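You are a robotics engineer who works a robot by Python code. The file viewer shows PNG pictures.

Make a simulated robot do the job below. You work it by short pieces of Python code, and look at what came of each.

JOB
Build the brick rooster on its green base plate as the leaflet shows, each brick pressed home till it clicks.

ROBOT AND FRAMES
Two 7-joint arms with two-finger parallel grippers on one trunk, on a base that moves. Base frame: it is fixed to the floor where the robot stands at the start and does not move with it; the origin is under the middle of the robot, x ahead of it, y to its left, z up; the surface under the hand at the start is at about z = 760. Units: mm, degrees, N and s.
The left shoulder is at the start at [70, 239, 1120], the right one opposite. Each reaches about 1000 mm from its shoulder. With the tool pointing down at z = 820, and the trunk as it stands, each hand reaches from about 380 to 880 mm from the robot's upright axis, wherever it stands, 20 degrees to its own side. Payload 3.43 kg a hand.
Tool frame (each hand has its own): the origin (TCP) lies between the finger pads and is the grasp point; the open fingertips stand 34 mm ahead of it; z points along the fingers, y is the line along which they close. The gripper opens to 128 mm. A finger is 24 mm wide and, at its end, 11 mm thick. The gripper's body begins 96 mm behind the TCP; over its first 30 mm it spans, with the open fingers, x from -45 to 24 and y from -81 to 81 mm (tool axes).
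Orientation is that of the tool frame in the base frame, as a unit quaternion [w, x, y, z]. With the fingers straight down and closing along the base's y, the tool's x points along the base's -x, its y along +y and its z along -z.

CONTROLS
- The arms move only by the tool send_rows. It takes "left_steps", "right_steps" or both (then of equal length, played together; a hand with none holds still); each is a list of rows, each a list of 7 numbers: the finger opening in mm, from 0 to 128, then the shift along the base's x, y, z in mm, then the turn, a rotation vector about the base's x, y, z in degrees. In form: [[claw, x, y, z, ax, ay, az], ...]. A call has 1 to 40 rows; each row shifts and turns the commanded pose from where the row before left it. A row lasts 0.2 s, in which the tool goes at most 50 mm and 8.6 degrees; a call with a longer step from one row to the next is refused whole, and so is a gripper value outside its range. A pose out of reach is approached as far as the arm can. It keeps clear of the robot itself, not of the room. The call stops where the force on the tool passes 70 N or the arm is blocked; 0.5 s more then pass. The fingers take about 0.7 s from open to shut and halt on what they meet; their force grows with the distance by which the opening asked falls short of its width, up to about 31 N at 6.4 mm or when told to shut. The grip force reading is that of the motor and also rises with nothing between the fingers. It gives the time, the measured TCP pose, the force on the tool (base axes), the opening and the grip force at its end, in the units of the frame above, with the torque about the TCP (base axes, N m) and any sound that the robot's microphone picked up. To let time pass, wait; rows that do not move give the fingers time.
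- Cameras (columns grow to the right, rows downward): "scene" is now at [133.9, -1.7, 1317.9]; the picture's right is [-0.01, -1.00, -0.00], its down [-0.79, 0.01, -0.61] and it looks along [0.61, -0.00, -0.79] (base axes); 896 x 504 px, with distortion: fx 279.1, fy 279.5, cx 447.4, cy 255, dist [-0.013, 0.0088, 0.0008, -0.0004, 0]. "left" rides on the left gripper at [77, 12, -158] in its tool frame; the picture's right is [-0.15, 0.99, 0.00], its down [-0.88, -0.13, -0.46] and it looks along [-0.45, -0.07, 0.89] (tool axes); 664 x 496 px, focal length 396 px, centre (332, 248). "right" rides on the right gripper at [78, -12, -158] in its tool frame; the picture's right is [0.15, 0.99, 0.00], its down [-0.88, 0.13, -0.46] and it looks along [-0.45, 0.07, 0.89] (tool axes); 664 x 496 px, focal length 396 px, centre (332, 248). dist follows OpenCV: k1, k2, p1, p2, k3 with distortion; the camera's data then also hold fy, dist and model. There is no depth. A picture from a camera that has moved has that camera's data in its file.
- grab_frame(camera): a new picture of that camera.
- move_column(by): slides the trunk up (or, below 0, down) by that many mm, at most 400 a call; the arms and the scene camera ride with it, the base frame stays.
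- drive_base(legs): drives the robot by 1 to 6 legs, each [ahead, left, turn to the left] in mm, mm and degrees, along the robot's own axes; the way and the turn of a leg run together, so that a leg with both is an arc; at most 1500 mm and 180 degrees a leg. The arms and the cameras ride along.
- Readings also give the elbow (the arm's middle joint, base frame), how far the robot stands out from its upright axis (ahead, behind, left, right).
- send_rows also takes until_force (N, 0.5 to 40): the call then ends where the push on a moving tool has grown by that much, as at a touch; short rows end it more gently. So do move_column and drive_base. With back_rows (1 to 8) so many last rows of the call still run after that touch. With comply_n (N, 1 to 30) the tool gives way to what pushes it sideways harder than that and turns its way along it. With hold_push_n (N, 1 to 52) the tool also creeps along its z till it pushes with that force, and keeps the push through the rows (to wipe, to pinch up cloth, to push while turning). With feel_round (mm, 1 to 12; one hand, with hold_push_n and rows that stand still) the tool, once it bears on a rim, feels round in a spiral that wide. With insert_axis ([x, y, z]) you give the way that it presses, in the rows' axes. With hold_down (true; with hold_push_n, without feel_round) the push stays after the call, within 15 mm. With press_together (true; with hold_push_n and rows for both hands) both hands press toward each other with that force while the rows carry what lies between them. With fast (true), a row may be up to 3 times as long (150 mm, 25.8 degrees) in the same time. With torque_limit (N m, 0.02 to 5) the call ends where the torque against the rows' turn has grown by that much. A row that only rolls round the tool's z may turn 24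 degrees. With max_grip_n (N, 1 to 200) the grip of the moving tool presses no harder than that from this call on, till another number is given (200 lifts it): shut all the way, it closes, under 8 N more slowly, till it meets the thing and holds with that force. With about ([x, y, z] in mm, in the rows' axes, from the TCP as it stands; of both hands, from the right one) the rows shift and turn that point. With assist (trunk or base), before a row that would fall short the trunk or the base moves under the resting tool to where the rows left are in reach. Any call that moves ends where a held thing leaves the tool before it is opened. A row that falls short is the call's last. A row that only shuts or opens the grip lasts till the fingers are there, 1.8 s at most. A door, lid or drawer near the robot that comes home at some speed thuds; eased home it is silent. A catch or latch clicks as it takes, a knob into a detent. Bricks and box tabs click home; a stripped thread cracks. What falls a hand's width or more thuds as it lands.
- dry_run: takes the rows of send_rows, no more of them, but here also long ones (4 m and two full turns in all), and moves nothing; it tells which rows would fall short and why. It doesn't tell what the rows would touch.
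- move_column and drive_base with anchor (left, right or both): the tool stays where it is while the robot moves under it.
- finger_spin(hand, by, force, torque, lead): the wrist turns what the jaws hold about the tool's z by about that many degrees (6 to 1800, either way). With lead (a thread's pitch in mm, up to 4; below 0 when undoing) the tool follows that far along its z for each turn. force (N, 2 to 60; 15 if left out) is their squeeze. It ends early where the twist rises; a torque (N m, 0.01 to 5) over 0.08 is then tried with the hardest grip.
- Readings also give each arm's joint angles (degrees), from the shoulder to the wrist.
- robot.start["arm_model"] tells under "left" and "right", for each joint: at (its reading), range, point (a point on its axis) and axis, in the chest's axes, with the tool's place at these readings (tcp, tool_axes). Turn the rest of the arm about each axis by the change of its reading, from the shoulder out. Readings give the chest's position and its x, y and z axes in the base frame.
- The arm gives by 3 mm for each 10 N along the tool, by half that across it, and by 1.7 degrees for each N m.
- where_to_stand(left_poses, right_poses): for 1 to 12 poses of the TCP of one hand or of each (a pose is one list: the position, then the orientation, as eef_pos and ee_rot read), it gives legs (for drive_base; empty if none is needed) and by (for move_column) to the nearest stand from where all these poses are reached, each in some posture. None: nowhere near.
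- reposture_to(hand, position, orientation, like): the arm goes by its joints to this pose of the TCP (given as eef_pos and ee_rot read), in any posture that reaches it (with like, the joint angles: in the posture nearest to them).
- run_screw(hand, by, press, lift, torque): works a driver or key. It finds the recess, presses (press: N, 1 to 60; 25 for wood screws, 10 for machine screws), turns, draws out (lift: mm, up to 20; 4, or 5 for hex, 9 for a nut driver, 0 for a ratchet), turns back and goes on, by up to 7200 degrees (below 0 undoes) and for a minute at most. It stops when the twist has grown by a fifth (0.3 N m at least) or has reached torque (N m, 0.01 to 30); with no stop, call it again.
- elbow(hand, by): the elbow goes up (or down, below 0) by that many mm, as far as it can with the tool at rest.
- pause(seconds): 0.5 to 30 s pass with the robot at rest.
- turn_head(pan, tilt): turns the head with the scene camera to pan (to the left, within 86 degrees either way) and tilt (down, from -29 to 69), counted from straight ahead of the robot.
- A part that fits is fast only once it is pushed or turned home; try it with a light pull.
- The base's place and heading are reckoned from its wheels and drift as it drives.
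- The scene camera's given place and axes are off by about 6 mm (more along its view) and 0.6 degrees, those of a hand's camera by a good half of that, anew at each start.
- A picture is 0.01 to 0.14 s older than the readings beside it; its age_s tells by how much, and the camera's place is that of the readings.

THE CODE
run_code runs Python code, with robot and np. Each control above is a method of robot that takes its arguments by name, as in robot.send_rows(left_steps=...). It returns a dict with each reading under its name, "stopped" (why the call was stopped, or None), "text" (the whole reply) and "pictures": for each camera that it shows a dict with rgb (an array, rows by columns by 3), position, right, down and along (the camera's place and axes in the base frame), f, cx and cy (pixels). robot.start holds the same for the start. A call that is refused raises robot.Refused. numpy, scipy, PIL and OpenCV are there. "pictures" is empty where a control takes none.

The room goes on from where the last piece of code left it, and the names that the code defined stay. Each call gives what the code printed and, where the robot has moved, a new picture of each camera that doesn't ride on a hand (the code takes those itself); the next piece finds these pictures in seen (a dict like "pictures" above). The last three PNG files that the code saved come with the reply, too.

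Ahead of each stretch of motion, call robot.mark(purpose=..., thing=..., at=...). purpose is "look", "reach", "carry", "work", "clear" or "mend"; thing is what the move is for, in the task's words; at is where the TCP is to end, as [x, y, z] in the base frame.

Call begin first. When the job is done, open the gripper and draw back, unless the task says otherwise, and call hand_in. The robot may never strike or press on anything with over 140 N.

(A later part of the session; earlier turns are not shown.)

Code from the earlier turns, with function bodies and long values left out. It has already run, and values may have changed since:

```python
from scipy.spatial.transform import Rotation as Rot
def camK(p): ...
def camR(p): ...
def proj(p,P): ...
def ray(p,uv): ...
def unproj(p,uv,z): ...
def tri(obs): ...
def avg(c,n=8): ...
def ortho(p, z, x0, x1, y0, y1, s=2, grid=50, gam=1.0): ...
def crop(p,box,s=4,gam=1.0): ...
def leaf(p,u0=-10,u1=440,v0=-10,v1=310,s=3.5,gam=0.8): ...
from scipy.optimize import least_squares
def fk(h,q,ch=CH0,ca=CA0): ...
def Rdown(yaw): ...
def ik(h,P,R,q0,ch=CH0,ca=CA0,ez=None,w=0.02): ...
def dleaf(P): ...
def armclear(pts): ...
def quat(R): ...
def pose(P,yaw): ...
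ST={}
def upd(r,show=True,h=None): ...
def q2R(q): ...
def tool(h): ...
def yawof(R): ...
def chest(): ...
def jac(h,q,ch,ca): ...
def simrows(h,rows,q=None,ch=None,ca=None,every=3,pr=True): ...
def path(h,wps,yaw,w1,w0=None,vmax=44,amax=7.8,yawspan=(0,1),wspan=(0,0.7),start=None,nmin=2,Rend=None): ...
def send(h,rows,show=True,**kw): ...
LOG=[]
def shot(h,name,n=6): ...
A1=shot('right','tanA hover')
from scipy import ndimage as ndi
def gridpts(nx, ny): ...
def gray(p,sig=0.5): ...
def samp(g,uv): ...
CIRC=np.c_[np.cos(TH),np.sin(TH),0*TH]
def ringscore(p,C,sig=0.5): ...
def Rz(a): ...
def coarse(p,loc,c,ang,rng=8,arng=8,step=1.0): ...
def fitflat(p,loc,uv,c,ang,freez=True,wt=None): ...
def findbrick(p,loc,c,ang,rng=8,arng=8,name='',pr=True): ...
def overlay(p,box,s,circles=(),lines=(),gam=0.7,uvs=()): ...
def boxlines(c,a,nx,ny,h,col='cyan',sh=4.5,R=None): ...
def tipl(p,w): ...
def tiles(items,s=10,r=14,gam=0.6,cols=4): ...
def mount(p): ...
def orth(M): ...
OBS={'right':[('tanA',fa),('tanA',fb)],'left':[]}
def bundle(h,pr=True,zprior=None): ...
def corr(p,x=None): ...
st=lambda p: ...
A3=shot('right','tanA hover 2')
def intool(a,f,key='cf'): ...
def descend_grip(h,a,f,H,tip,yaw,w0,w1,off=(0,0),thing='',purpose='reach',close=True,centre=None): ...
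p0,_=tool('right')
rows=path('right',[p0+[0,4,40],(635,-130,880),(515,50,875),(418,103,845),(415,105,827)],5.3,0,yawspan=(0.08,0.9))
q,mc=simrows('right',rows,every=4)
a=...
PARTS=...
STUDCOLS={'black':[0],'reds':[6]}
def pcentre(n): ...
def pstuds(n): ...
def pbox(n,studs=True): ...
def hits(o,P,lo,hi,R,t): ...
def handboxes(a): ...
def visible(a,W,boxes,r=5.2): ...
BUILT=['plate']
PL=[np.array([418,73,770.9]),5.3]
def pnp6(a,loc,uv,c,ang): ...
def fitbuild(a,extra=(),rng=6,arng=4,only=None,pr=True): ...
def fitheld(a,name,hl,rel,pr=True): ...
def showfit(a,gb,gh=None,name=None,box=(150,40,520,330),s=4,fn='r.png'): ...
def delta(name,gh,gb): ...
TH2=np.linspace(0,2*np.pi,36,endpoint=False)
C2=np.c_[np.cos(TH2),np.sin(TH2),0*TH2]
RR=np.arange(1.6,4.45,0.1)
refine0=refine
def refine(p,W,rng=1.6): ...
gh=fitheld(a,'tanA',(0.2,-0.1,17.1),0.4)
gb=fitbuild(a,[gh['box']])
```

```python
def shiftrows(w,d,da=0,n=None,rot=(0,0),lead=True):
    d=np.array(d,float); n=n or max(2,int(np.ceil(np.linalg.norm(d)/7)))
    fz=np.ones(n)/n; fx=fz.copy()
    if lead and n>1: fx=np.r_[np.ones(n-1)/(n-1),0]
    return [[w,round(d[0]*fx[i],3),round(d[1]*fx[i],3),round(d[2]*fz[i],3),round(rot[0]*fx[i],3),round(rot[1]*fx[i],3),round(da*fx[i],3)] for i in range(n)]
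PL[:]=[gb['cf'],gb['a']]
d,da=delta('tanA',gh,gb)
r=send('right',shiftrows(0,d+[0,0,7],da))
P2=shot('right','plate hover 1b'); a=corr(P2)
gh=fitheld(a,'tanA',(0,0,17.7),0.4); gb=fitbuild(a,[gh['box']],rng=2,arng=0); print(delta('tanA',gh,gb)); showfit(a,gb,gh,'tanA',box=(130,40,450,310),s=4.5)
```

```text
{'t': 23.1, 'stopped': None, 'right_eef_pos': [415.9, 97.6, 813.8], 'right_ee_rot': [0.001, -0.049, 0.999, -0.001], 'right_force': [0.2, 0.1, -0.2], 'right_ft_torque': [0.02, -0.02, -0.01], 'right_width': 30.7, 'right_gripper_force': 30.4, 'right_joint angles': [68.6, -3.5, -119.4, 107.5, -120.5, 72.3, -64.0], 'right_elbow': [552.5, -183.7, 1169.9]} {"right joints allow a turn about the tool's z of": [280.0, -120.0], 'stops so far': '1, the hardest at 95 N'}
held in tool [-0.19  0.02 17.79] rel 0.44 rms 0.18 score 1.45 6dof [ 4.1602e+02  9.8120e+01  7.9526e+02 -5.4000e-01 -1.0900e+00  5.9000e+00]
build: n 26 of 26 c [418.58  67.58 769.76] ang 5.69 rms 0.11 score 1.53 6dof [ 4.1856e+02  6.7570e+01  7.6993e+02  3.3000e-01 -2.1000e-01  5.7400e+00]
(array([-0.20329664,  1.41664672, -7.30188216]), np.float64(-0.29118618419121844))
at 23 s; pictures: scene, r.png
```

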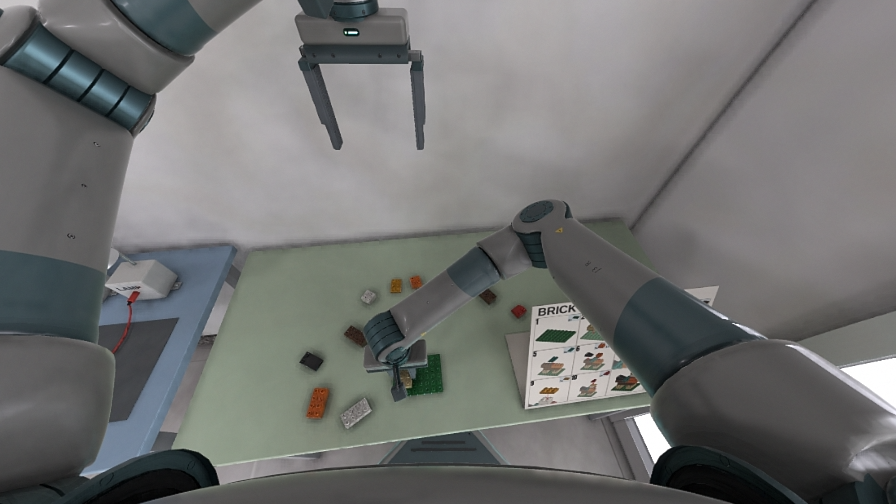

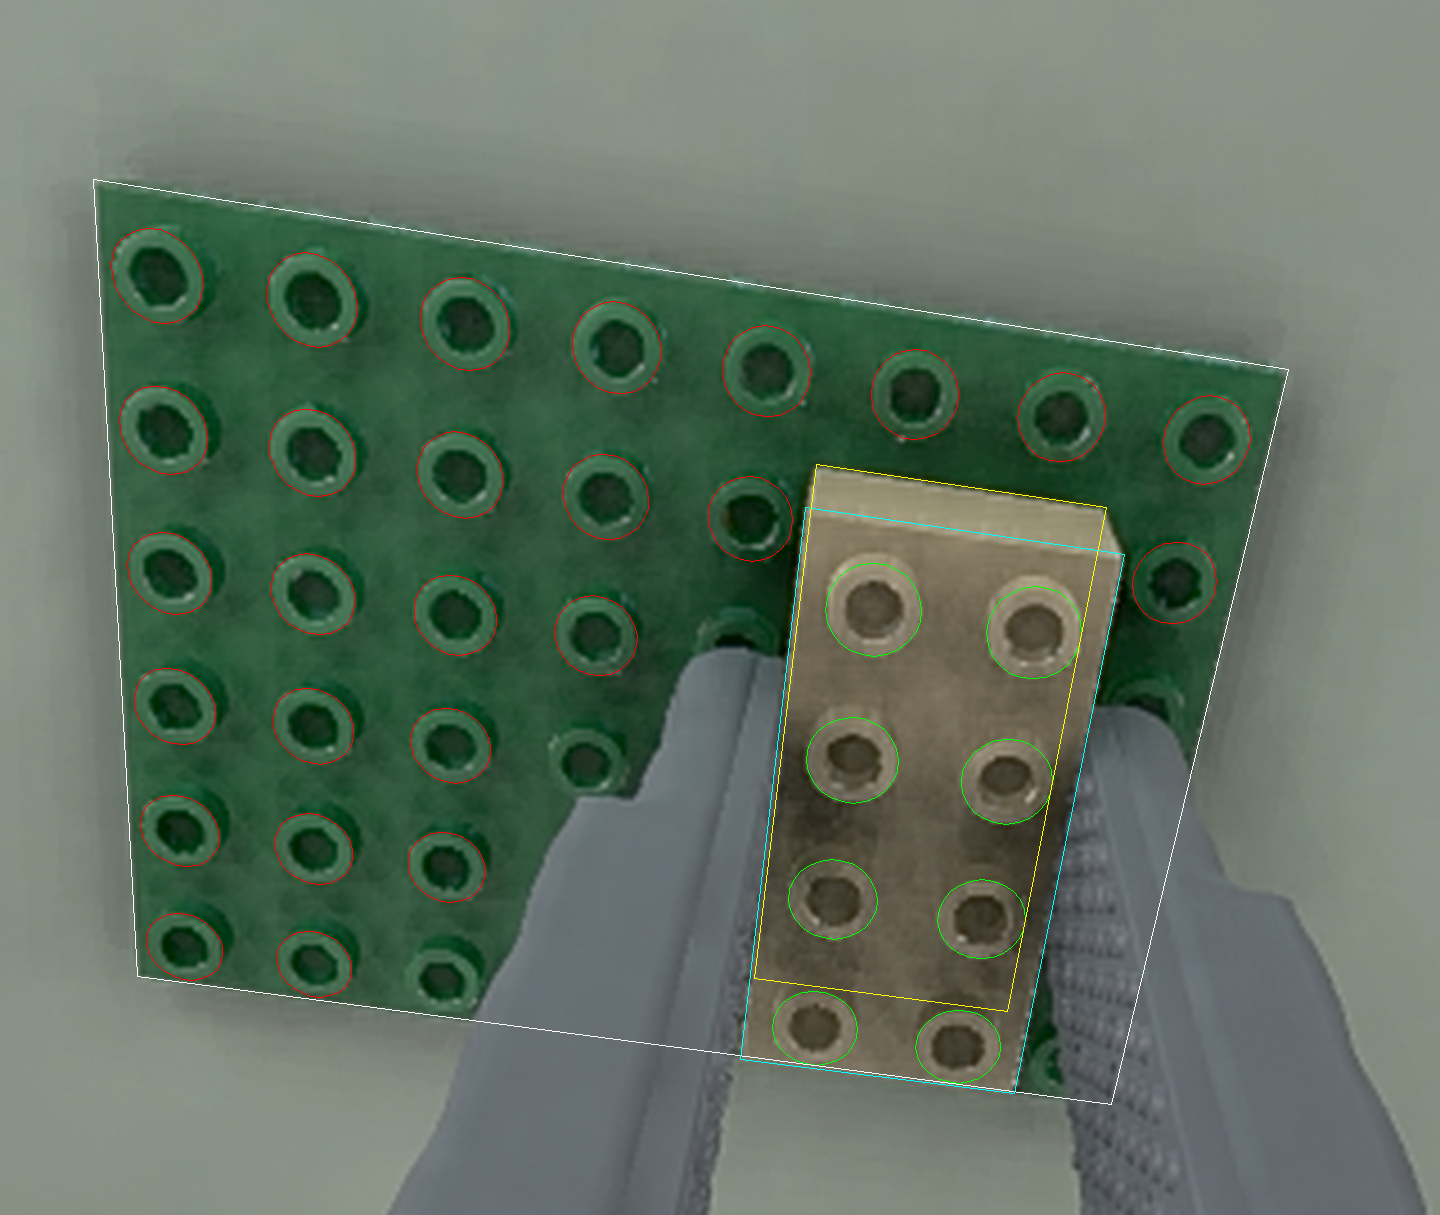

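```python
d,da=delta('tanA',gh,gb)
rows=[[0,d[0],d[1],-1,0,0,da]]+[[0,0,0,-1.5,0,0,0]]*6
r=send('right',rows,until_force=6)
P3=shot('right','touch 1'); a=corr(P3)
gh=fitheld(a,'tanA',(0,0,17.7),0.4); gb=fitbuild(a,[gh['box']],rng=2,arng=0); print(delta('tanA',gh,gb)); showfit(a,gb,gh,'tanA',box=(130,40,450,310),s=4.5)
```

```text
{'t': 24.8, 'stopped': "stopped in row 6 (right hand): the force on the tool changed by as much as was asked; the commanded pose now lies on the row's line, as far along as the tool got", 'right_eef_pos': [415.8, 99.7, 811.2], 'right_ee_rot': [0.001, -0.043, 0.999, -0.001], 'right_force': [0.1, -0.3, -0.5], 'right_ft_torque': [-0.02, 0.04, 0.0], 'right_width': 30.7, 'right_gripper_force': 30.5, 'right_joint angles': [68.2, -3.6, -119.5, 106.9, -120.6, 72.2, -63.7], 'right_elbow': [548.2, -184.6, 1168.8]} {"right joints allow a turn about the tool's z of": [280.0, -120.0], 'stops so far': '1, the hardest at 95 N', 'stopped in row 6 (right hand)': "the force on the tool changed by as much as was asked; the commanded pose now lies on the row's line, as far along as the tool got"}
held in tool [-0.16  0.03 17.72] rel 0.39 rms 0.16 score 1.46 6dof [ 4.1574e+02  9.9450e+01  7.9192e+02 -3.4000e-01 -1.1700e+00  5.3000e+00]
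build: n 25 of 25 c [418.39  67.31 769.93] ang 5.31 rms 0.09 score 1.54 6dof [ 4.1837e+02  6.7300e+01  7.7010e+02  2.7000e-01 -1.4000e-01  5.3400e+00]
(array([ 0.1428974 , -0.16333798, -3.91595301]), np.float64(-0.07118135555739968))
at 25 s; pictures: scene, r.png
```

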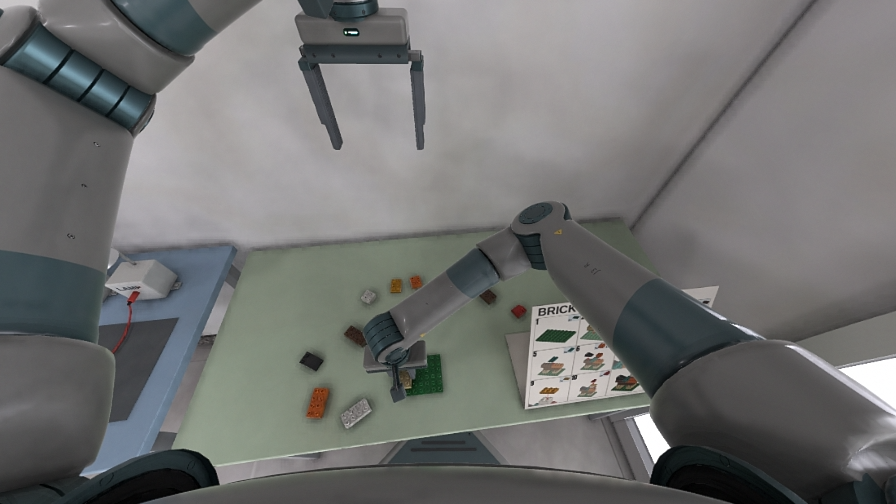

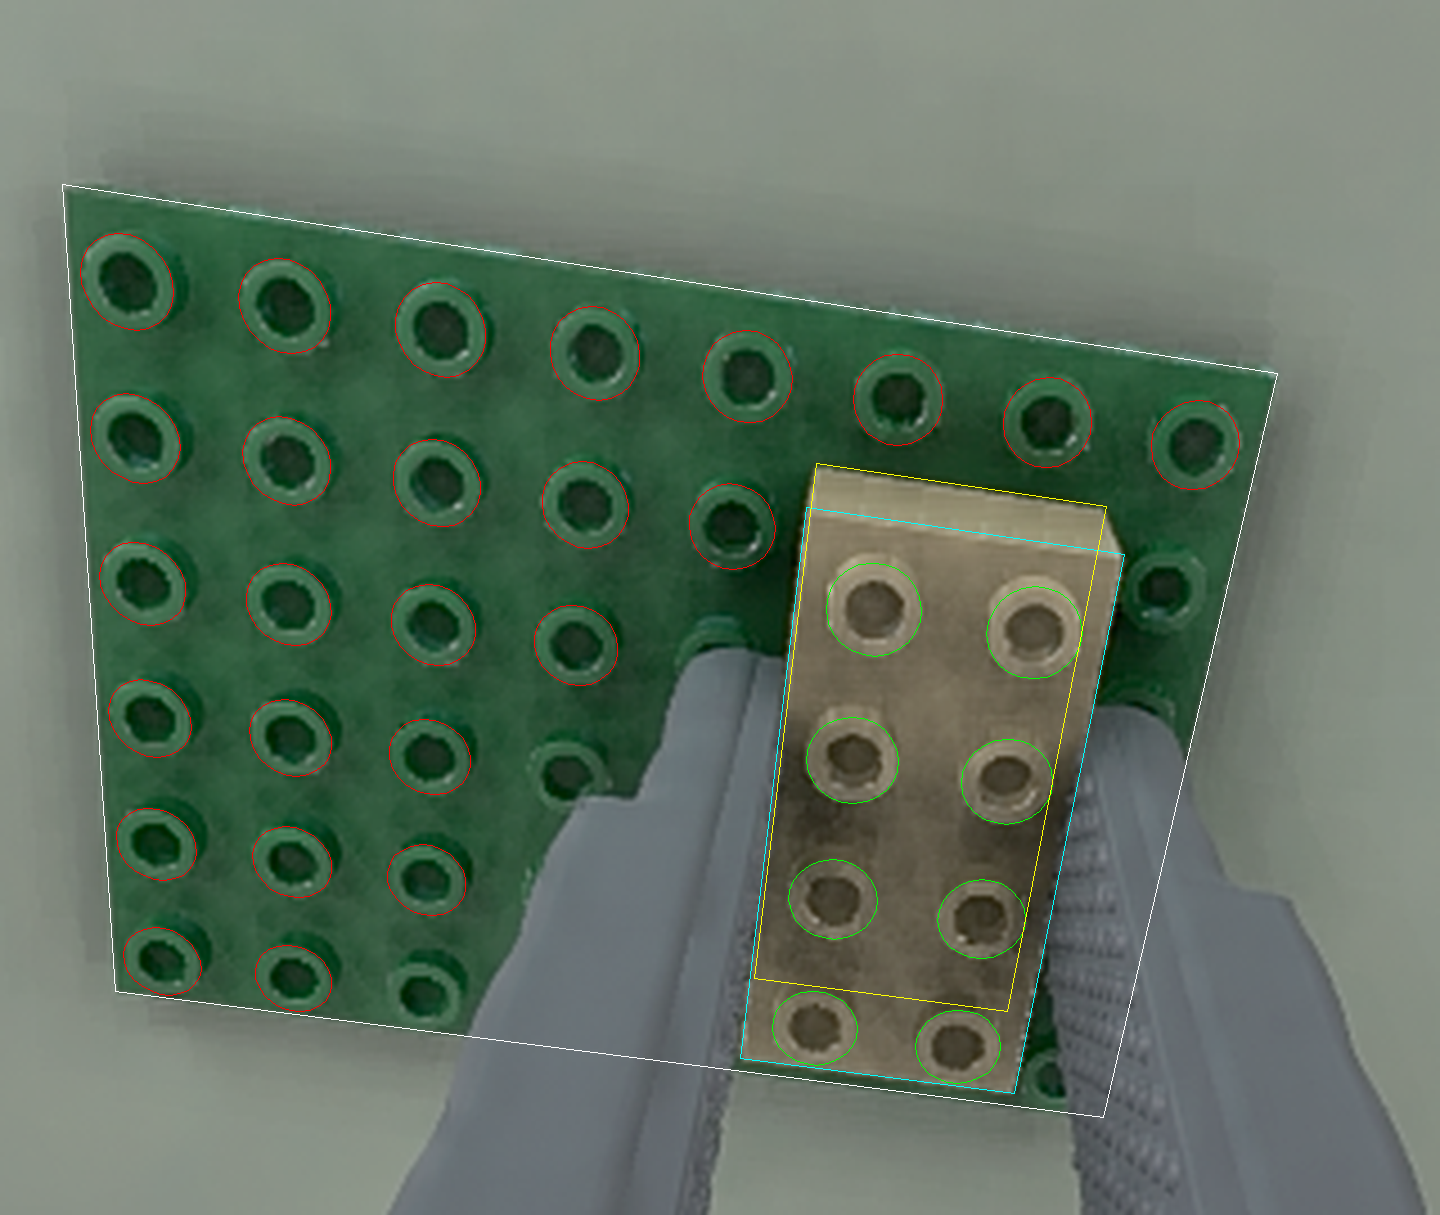

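```python
robot.mark(purpose='work',thing='press the first tan brick home',at=[416,99,807])
r=send('right',[[0,0,0,0,0,0,0]]*7,hold_push_n=32)
print(r['text'][-600:])
P4=shot('right','pressed 1'); a=corr(P4)
gh=fitheld(a,'tanA',(0,0,17.7),0.4); gb=fitbuild(a,[gh['box']],rng=2,arng=0); print(delta('tanA',gh,gb)); showfit(a,gb,gh,'tanA',box=(130,40,450,310),s=4.5)
```

```text
{'t': 26.4, 'stopped': None, 'right_eef_pos': [415.3, 100.4, 806.7], 'right_ee_rot': [0.001, -0.044, 0.999, -0.001], 'right_force': [1.2, -4.5, 31.6], 'right_ft_torque': [-0.14, 0.0, 0.03], 'right_width': 30.7, 'right_gripper_force': 31.2, 'right_joint angles': [67.8, -3.8, -119.7, 106.1, -120.8, 71.9, -64.3], 'right_elbow': [549.8, -183.0, 1165.7]} {'left_mean force': [0.08, -0.14, 0.12], 'right_mean force': [-0.14, -3.07, 21.87], "right joints allow a turn about the tool's z of": [280.0, -120.0], 'heard': 'click', 'stops so far': '1, the hardest at 95 N'}
force: [-0.14, -3.07, 21.87]
right_ft_torque: [-0.14, 0.0, 0.03]
right_width: 30.7
right_gripper_force: 31.2
right_joint angles: [67.8, -3.8, -119.7, 106.1, -120.8, 71.9, -64.3]
right_elbow: [549.8, -183.0, 1165.7]
right joints allow a turn about the tool's z of: [280.0, -120.0]
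trunk travel left (down, up): [-822.0, 118.0]
robot x, y, heading: [92.0, -1.3, -0.0]
stands out: [619.0, 299.0, 476.0, 305.0]
chest position: [94.1, -0.4, 1341.1]
chest axes: [[1.0, -0.0011, -0.0027], [0.0011, 1.0, 0.0], [0.0027, 0.0, 1.0]]
head pan, tilt: [-0.3, 52.2]
heard: click
stops so far: 1, the hardest at 95 N
held in tool [-0.16 -0.08 17.46] rel 0.21 rms 0.13 score 1.45 6dof [ 4.1560e+02  9.9120e+01  7.8893e+02 -3.6000e-01 -7.1000e-01  5.2800e+00]
build: n 25 of 25 c [418.42  67.19 769.77] ang 5.33 rms 0.09 score 1.55 6dof [ 4.1840e+02  6.7180e+01  7.6995e+02  3.1000e-01 -1.9000e-01  5.3600e+00]
(array([ 0.12415119,  0.00107297, -0.63839968]), np.float64(-0.00547015349081903))
at 26 s; pictures: scene, r.png
```

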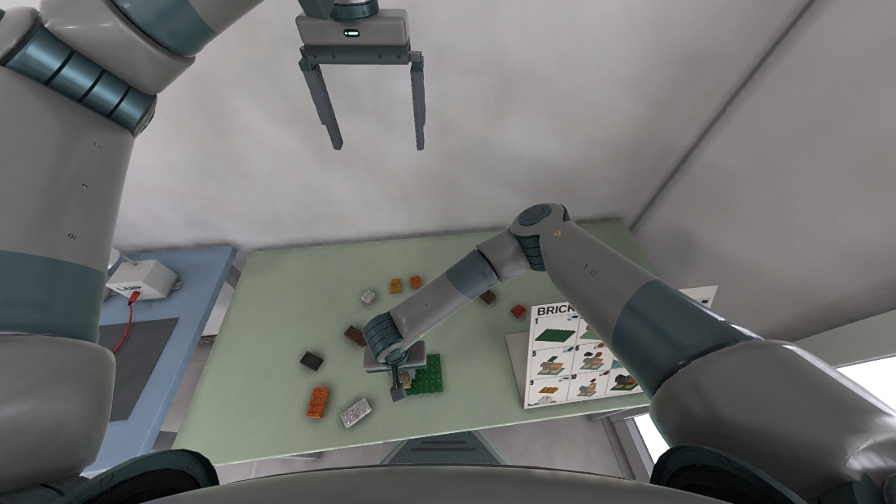

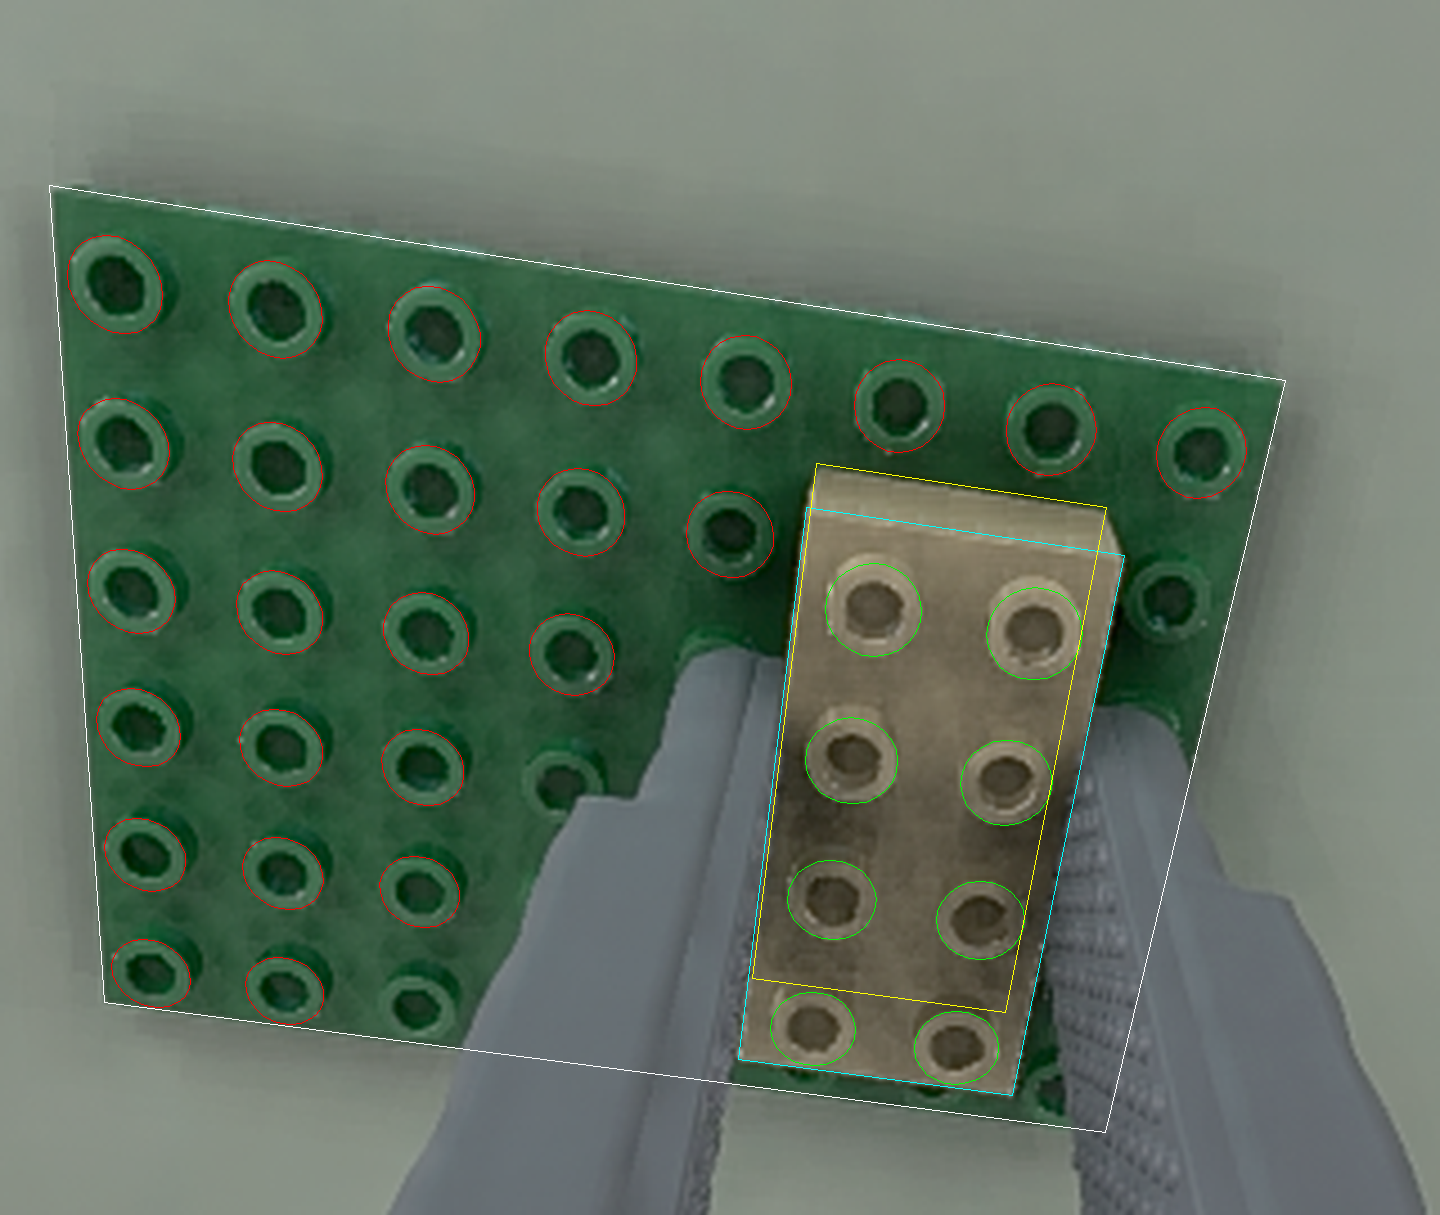

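```python
robot.mark(purpose='work',thing='light pull on the first tan brick',at=[416,99,809])
r=send('right',[[0,0,0,1.0,0,0,0]]*2+[[0,0,0,0,0,0,0]]*2)
P5=shot('right','pull 1'); a=corr(P5)
gh=fitheld(a,'tanA',(0,0,17.7),0.4); gb=fitbuild(a,[gh['box']],rng=2,arng=0); print(delta('tanA',gh,gb))
```

```text
{'t': 27.2, 'stopped': None, 'right_eef_pos': [415.3, 100.5, 806.7], 'right_ee_rot': [0.001, -0.044, 0.999, -0.001], 'right_force': [0.2, -3.9, 27.1], 'right_ft_torque': [-0.12, -0.01, 0.06], 'right_width': 30.7, 'right_gripper_force': 30.9, 'right_joint angles': [67.8, -3.8, -119.7, 106.2, -120.8, 72.0, -64.3], 'right_elbow': [549.8, -183.0, 1165.7]} {'left_mean force': [0.05, 0.26, -0.39], 'right_mean force': [0.51, -3.21, 26.53], "right joints allow a turn about the tool's z of": [280.0, -120.0], 'stops so far': '1, the hardest at 95 N'}
held in tool [-0.15 -0.07 17.39] rel 0.16 rms 0.14 score 1.46 6dof [ 4.1556e+02  9.9190e+01  7.8908e+02 -5.7000e-01 -6.5000e-01  5.2300e+00]
build: n 25 of 25 c [418.43  67.25 769.8 ] ang 5.30 rms 0.10 score 1.55 6dof [ 4.1842e+02  6.7240e+01  7.6994e+02  2.4000e-01 -1.5000e-01  5.3300e+00]
(array([ 0.15318595, -0.0113184 , -0.66925816]), np.float64(0.008756358250366247))
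at 27 s; pictures: scene
```

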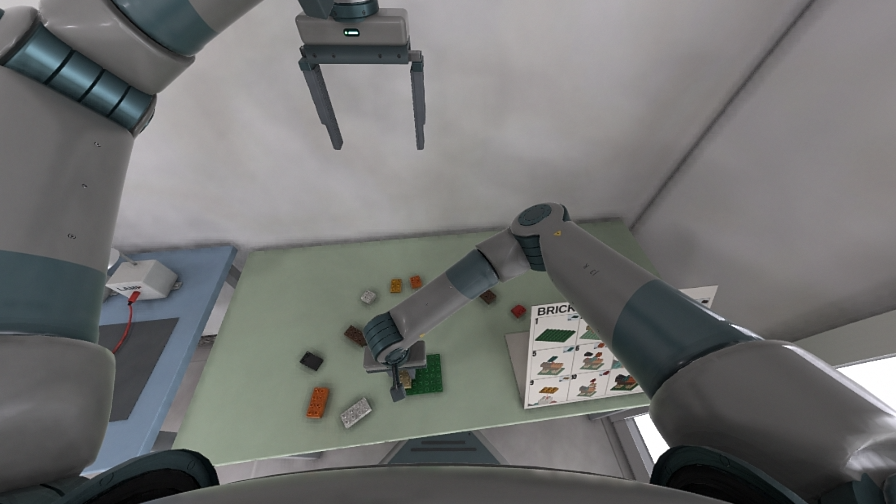

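```python
r=send('right',[[0,0,0,3.5,0,0,0]]*2+[[0,0,0,2.6,0,0,0]]+[[0,0,0,0,0,0,0]]*2)
P5=shot('right','pull 1'); a=corr(P5)
gh=fitheld(a,'tanA',(0,0,17.7),0.4); gb=fitbuild(a,[gh['box']],rng=2,arng=0); print(delta('tanA',gh,gb))
```

```text
{'t': 28.3, 'stopped': None, 'right_eef_pos': [415.4, 100.2, 806.9], 'right_ee_rot': [0.001, -0.043, 0.999, -0.001], 'right_force': [0.0, 0.5, -0.8], 'right_ft_torque': [0.02, 0.0, 0.0], 'right_width': 30.7, 'right_gripper_force': 31.4, 'right_joint angles': [67.9, -3.6, -119.7, 106.5, -120.8, 72.0, -63.9], 'right_elbow': [548.0, -183.5, 1167.4]} {'left_mean force': [0.54, 0.11, -0.06], 'right_mean force': [-0.18, 0.0, 0.38], "right joints allow a turn about the tool's z of": [280.0, -120.0], 'stops so far': '1, the hardest at 95 N'}
held in tool [-0.13 -0.05 17.34] rel 0.15 rms 0.12 score 1.45 6dof [ 4.1563e+02  9.9800e+01  7.8875e+02 -3.5000e-01 -5.7000e-01  5.1000e+00]
build: n 25 of 25 c [418.42  67.85 769.42] ang 5.17 rms 0.09 score 1.54 6dof [ 4.1841e+02  6.7850e+01  7.6955e+02  2.2000e-01 -1.5000e-01  5.2000e+00]
(array([ 0.1326148 , -0.01741699, -0.66721244]), np.float64(0.02180853276433936))
at 28 s; pictures: scene
```

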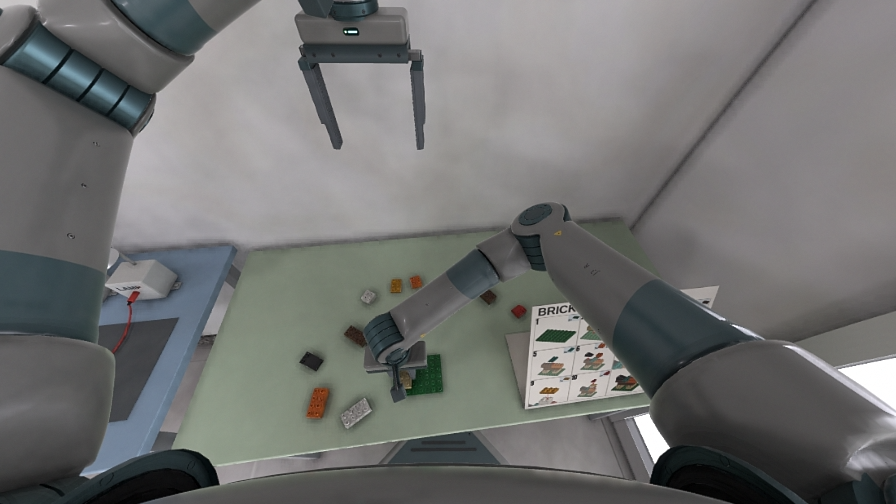

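```python
r=send('right',[[0,0,0,2.0,0,0,0]]+[[0,0,0,0,0,0,0]]*2)
P5=shot('right','pull 1'); a=corr(P5)
gh=fitheld(a,'tanA',(0,0,17.7),0.4); gb=fitbuild(a,[gh['box']],rng=2,arng=0); print(delta('tanA',gh,gb))
```

```text
{'t': 29.2, 'stopped': None, 'right_eef_pos': [414.8, 99.9, 809.3], 'right_ee_rot': [0.001, -0.043, 0.999, -0.001], 'right_force': [0.7, -1.0, -0.2], 'right_ft_torque': [0.05, -0.02, 0.01], 'right_width': 30.7, 'right_gripper_force': 31.0, 'right_joint angles': [68.0, -3.7, -119.5, 106.7, -120.7, 72.2, -63.9], 'right_elbow': [550.0, -185.0, 1166.5]} {'left_mean force': [0.06, -0.16, 0.13], 'right_mean force': [0.05, 0.17, -0.32], "right joints allow a turn about the tool's z of": [280.0, -120.0], 'stops so far': '1, the hardest at 95 N'}
held in tool [-0.15 -0.04 17.39] rel 0.12 rms 0.11 score 1.45 6dof [ 4.1558e+02  9.8890e+01  7.9170e+02 -2.7000e-01 -5.1000e-01  5.0800e+00]
build: n 25 of 25 c [418.38  66.94 772.38] ang 5.17 rms 0.09 score 1.54 6dof [ 4.1837e+02  6.6940e+01  7.7251e+02  2.2000e-01 -1.3000e-01  5.2000e+00]
(array([ 0.11763007, -0.02921204, -0.6151627 ]), np.float64(0.04857144347872122))
at 29 s; pictures: scene
```

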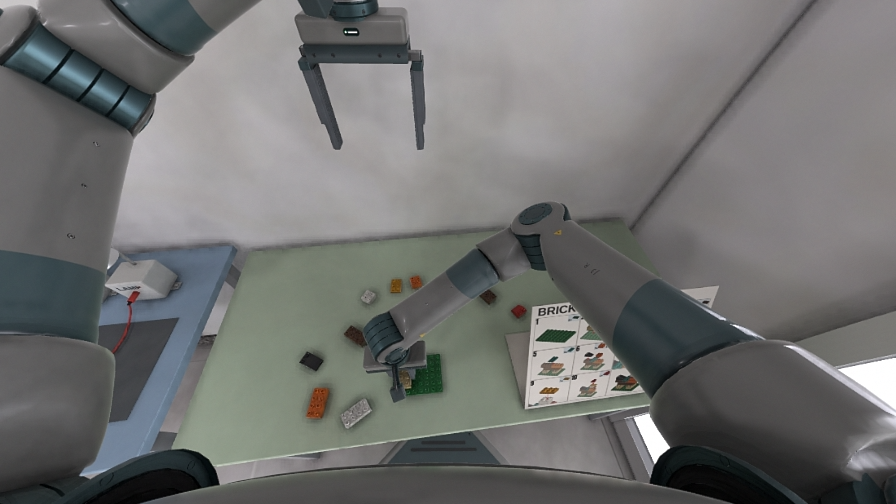

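```python
BUILT.append('tanA')
robot.mark(purpose='clear',thing='first tan brick',at=[416,99,850])
r=send('right',[[0,0,0,-2.7,0,0,0],[0,0,0,0,0,0,0],[44,0,0,0,0,0,0]])
a=corr(shot('right','released 1')); gb=fitbuild(a,rng=2,arng=0); PL[:]=[gb['cf'],gb['a']]
p0,_=tool('right')
rows=path('right',[p0+[2,-1,45],(520,45,880),(670,-130,890),(800,-305,865),(812,-323,846)],-39.8,90,44,yawspan=(0.08,0.9),wspan=(0.1,0.6))
q,mc=simrows('right',rows,every=4); print(mc,len(rows)); dr=robot.dry_run(right_steps=rows+[[90,0,0,-45,0,0,0]])['text']; print(dr)
if mc>105 and 'every' in dr:
    robot.mark(purpose='reach',thing='second tan brick',at=[812,-323,802])
    r=send('right',rows)
    B1=shot('right','tanB hover'); a=corr(B1)
    f=findbrick(a,gridpts(4,2),(812,-323,783),50.2,name='tanB'); print(intool(a,f))
    overlay(a,(130,40,540,330),3.5,circles=[(f['loc']@Rz(f['a']).T+f['cf'],'lime')],lines=boxlines(f['cf'],f['a'],4,2,19.2)+tipl(a,ST['right_width']+1.4)).save('r.png')
```

```text
{'t': 30.0, 'stopped': None, 'right_eef_pos': [414.9, 99.4, 806.6], 'right_ee_rot': [0.0, -0.043, 0.999, -0.002], 'right_force': [0.3, 0.4, -0.4], 'right_ft_torque': [-0.01, 0.02, -0.02], 'right_width': 44.5, 'right_gripper_force': 0.1, 'right_joint angles': [67.8, -3.7, -119.7, 106.4, -120.8, 72.0, -64.0], 'right_elbow': [548.8, -186.2, 1165.9]} {'left_mean force': [-0.15, 0.07, 0.17], 'right_mean force': [0.06, -0.12, 0.39], "right joints allow a turn about the tool's z of": [280.0, -120.0], 'stops so far': '1, the hardest at 95 N'}
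build: n 29 of 29 c [417.6   67.52 770.42] ang 5.12 rms 0.14 score 1.53 6dof [ 4.1757e+02  6.7530e+01  7.7054e+02  1.6000e-01 -1.0000e-01  5.1500e+00]
0 [413. 101. 827.] [  69   -4 -118  109 -119   73  -63] elb [ 555. -182. 1178.] clr 145
4 [507.  53. 881.] [  77    7 -113  109 -111   72  -68] elb [ 577. -256. 1233.] clr 178
8 [603. -45. 890.] [  80   20 -112  104 -106   69  -75] elb [ 566. -354. 1259.] clr 181
12 [ 689. -159.  892.] [  81   30 -111   94 -100   66  -85] elb [ 540. -427. 1272.] clr 209
16 [ 773. -275.  878.] [  79   34 -108   74  -93   64  -99] elb [ 525. -452. 1262.] clr 212
19 [ 806. -325.  850.] [  76   32 -107   60  -89   63 -112] elb [ 526. -440. 1238.] clr 195
145.31771520437817 20
every row is in reach
{'t': 35.2, 'stopped': None, 'right_eef_pos': [811.6, -321.9, 845.3], 'right_ee_rot': [-0.001, 0.338, 0.941, -0.001], 'right_force': [0.7, 0.7, -0.2], 'right_ft_torque': [-0.04, 0.02, 0.01], 'right_width': 90.6, 'right_gripper_force': 0.2, 'right_joint angles': [74.8, 31.5, -105.0, 58.5, -89.6, 63.6, -111.8], 'right_elbow': [528.9, -437.8, 1236.2]} {"right joints allow a turn about the tool's z of": [280.0, -60.0], 'stops so far': '1, the hardest at 95 N'}
tanB score 1.36 min 1.38 free z [ 812.26 -323.64  783.02] ang 50.32 rms 0.07 | fixed z [ 812.27 -323.64  783.  ] ang 50.32 rms 0.07
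(array([-1.14, -0.48, 62.64]), 89.83)
at 35 s; pictures: scene, r.png
```

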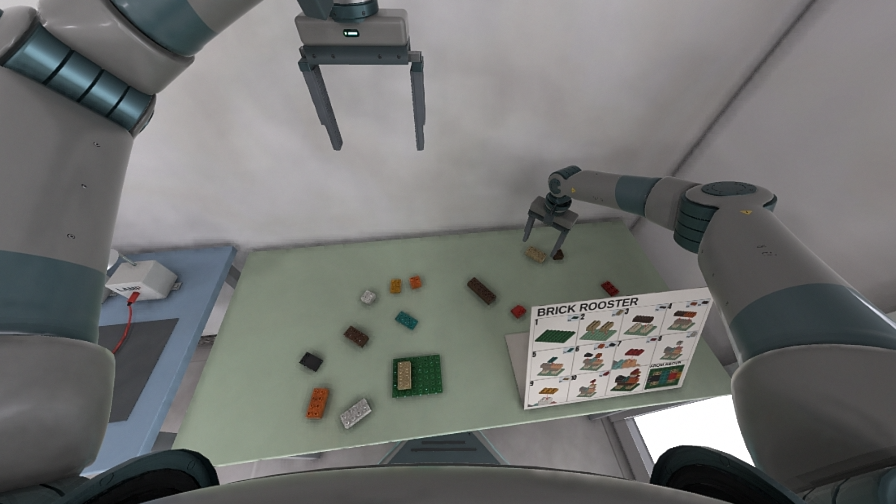

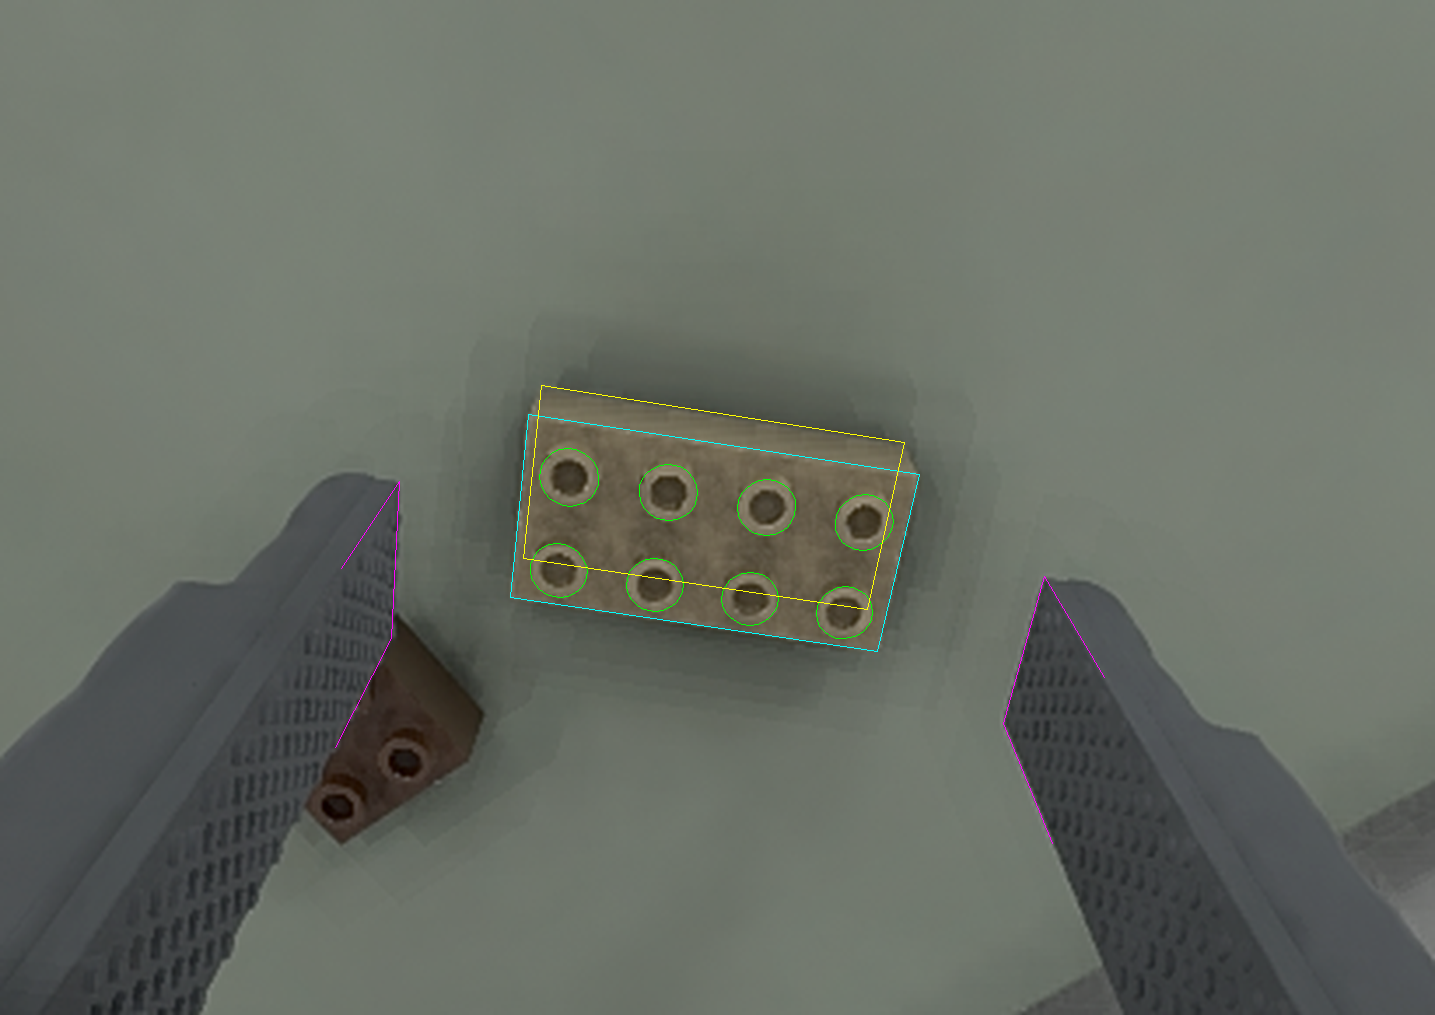

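```python
OBS['right'].append(('tanB',f)); 
def hoverpose(name,hl,rel,above=11):
    yaw=PL[1]-rel; c=PL[0]+Rz(PL[1])@pcentre(name)+[0,0,above]
    return c-Rdown(yaw)@np.array(hl),yaw
def measure(h,name,hl,rel,rng=3,arng=2,show=True,n=5):
    a=corr(shot(h,name+' place',n))
    gh=fitheld(a,name,hl,rel); gb=fitbuild(a,[gh['box']],rng=rng,arng=arng); PL[:]=[gb['cf'],gb['a']]
    d,da=delta(name,gh,gb); print('DELTA',d.round(2),round(da,2))
    if show: showfit(a,gb,gh,name,box=(130,20,540,340),s=3.6)
    return a,gh,gb,d,da
res=descend_grip('right',a,f,23.7,9,f['a']-90,90,77,thing='second tan brick')
if res:
    b,g=res; hl=intool(b,g)[0]; rel=90+((g['a']-yawof(b['Rt'])-90+90)%180-90); print(hl,rel)
    tgt,yaw=hoverpose('tanB',hl,rel); print(tgt,yaw)
    p0,_=tool('right')
    rows=path('right',[p0+[-3,3,40],(680,-150,880),(520,10,870),tgt+[3,0,18],tgt],yaw,0,yawspan=(0.08,0.85))
    q,mc=simrows('right',rows,every=6); print(mc,len(rows)); dr=robot.dry_run(right_steps=rows)['text']; print(dr)
    if mc>105 and 'every' in dr:
        robot.mark(purpose='carry',thing='second tan brick',at=(tgt-[0,0,11]).round().tolist())
        r=send('right',rows)
        a,gh,gb,d,da=measure('right','tanB',hl,rel,rng=5)
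```

```text
{'t': 37.5, 'stopped': None, 'right_eef_pos': [811.7, -322.3, 802.0], 'right_ee_rot': [0.003, 0.338, 0.941, 0.002], 'right_force': [1.2, -0.1, 0.8], 'right_ft_torque': [0.0, -0.02, 0.0], 'right_width': 77.6, 'right_gripper_force': 0.1, 'right_joint angles': [70.6, 28.8, -104.4, 52.0, -89.5, 60.3, -115.1], 'right_elbow': [527.3, -420.7, 1207.0]} {"right joints allow a turn about the tool's z of": [290.0, -50.0], 'stops so far': '1, the hardest at 95 N'}
before closing score 1.36 min 1.37 free z [ 811.85 -323.08  782.67] ang 50.26 rms 0.06 | fixed z [ 811.71 -323.    783.02] ang 50.26 rms 0.08
(array([-0.09, -0.1 , 19.6 ]), 89.83)
{'t': 38.5, 'stopped': None, 'right_eef_pos': [811.6, -322.5, 801.8], 'right_ee_rot': [0.002, 0.338, 0.941, 0.002], 'right_force': [0.2, -0.4, 0.3], 'right_ft_torque': [-0.06, -0.01, 0.03], 'right_width': 62.7, 'right_gripper_force': 31.4, 'right_joint angles': [70.6, 28.7, -104.3, 51.7, -89.3, 60.4, -115.5], 'right_elbow': [525.3, -416.0, 1205.3]} {'left_mean force': [-0.03, 0.17, -0.18], 'right_mean force': [0.15, -0.09, 0.03], "right joints allow a turn about the tool's z of": [290.0, -50.0], 'stops so far': '1, the hardest at 95 N'}
gripped score 1.20 min 1.31 free z [ 812.34 -323.63  782.66] ang 50.41 rms 0.10 | fixed z [ 812.34 -323.63  782.67] ang 50.41 rms 0.10
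(array([ 0.05,  0.07, 19.37]), 89.9)
[ 0.05  0.07 19.37] 89.89893595468517
[420.38901204  35.58958678 819.98549194] -84.77946441070173
0 [ 810. -321.  825.] [  72   30 -105   55  -90   62 -114] elb [ 528. -427. 1219.] clr 178
6 [ 702. -180.  884.] [  79   32 -108   91 -101   66  -60] elb [ 533. -439. 1260.] clr 202
12 [558. -17. 880.] [  74   18 -107  108 -113   75   -7] elb [ 560. -340. 1216.] clr 153
18 [417.  34. 828.] [  62    9 -112  116 -127   81   21] elb [ 536. -275. 1134.] clr 86
85.6507365982552 19
every row is in reach
at 39 s; pictures: scene
```

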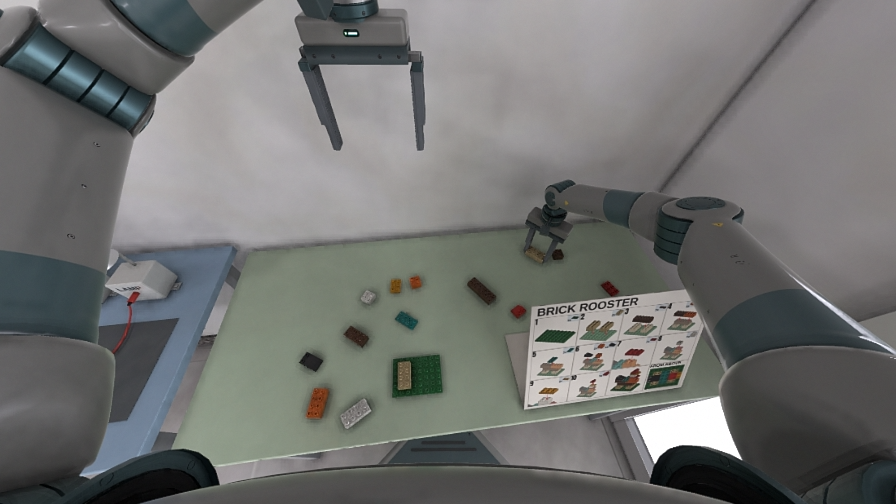

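```python
robot.mark(purpose='carry',thing='second tan brick',at=(tgt-[0,0,11]).round().tolist())
r=upd(robot.elbow(hand='right',by=35),h='right')
p0,_=tool('right')
rows=path('right',[p0+[-3,3,40],(680,-150,880),(520,10,870),tgt+[3,0,18],tgt],yaw,0,yawspan=(0.08,0.85))
q,mc=simrows('right',rows,every=6); print(mc,len(rows)); dr=robot.dry_run(right_steps=rows)['text']; print(dr)
if mc>105 and 'every' in dr:
    r=send('right',rows)
    a,gh,gb,d,da=measure('right','tanB',hl,rel,rng=5)
```

```text
{'t': 39.8, 'stopped': None, 'right_eef_pos': [811.8, -322.1, 801.8], 'right_ee_rot': [0.002, 0.338, 0.941, 0.002], 'right_force': [-0.5, -0.9, -0.5], 'right_ft_torque': [-0.01, -0.02, 0.03], 'right_width': 62.7, 'right_gripper_force': 31.5, 'right_joint angles': [77.7, 25.9, -124.3, 51.8, -72.6, 51.8, -117.0], 'right_elbow': [545.3, -406.2, 1241.9]} {'stops so far': '1, the hardest at 95 N'}
0 [ 810. -321.  825.] [  80   27 -125   55  -73   52 -115] elb [ 547. -410. 1256.] clr 208
6 [ 700. -181.  883.] [  93   24 -134   92  -87   48  -59] elb [ 563. -394. 1345.] clr 228
12 [556. -19. 879.] [  91    8 -131  109 -104   51    2] elb [ 590. -276. 1332.] clr 187
18 [415.  33. 826.] [  79   -2 -131  117 -122   60   36] elb [ 579. -203. 1242.] clr 157
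157.03782506705087 19
every row is in reach
{'t': 44.9, 'stopped': None, 'right_eef_pos': [421.5, 34.1, 820.5], 'right_ee_rot': [-0.002, 0.675, 0.738, -0.005], 'right_force': [0.2, 0.8, -0.2], 'right_ft_torque': [0.0, 0.0, -0.01], 'right_width': 62.7, 'right_gripper_force': 31.1, 'right_joint angles': [73.6, 2.8, -124.5, 115.4, -121.9, 67.7, 28.9], 'right_elbow': [567.3, -234.7, 1203.6]} {"right joints allow a turn about the tool's z of": [190.0, -220.0], 'stops so far': '1, the hardest at 95 N'}
held in tool [-0.16 -0.02 19.66] rel 90.20 rms 0.14 score 1.46 6dof [421.69  33.12 801.01  -1.1    0.9    4.98]
build: n 23 of 24 c [418.91  67.85 769.74] ang 5.21 rms 0.25 score 1.51 6dof [ 4.1892e+02  6.7800e+01  7.6974e+02 -3.1000e-01 -2.0000e-02  5.2100e+00]
DELTA [  0.15   2.84 -12.11] -0.12
at 45 s; pictures: scene, r.png
```

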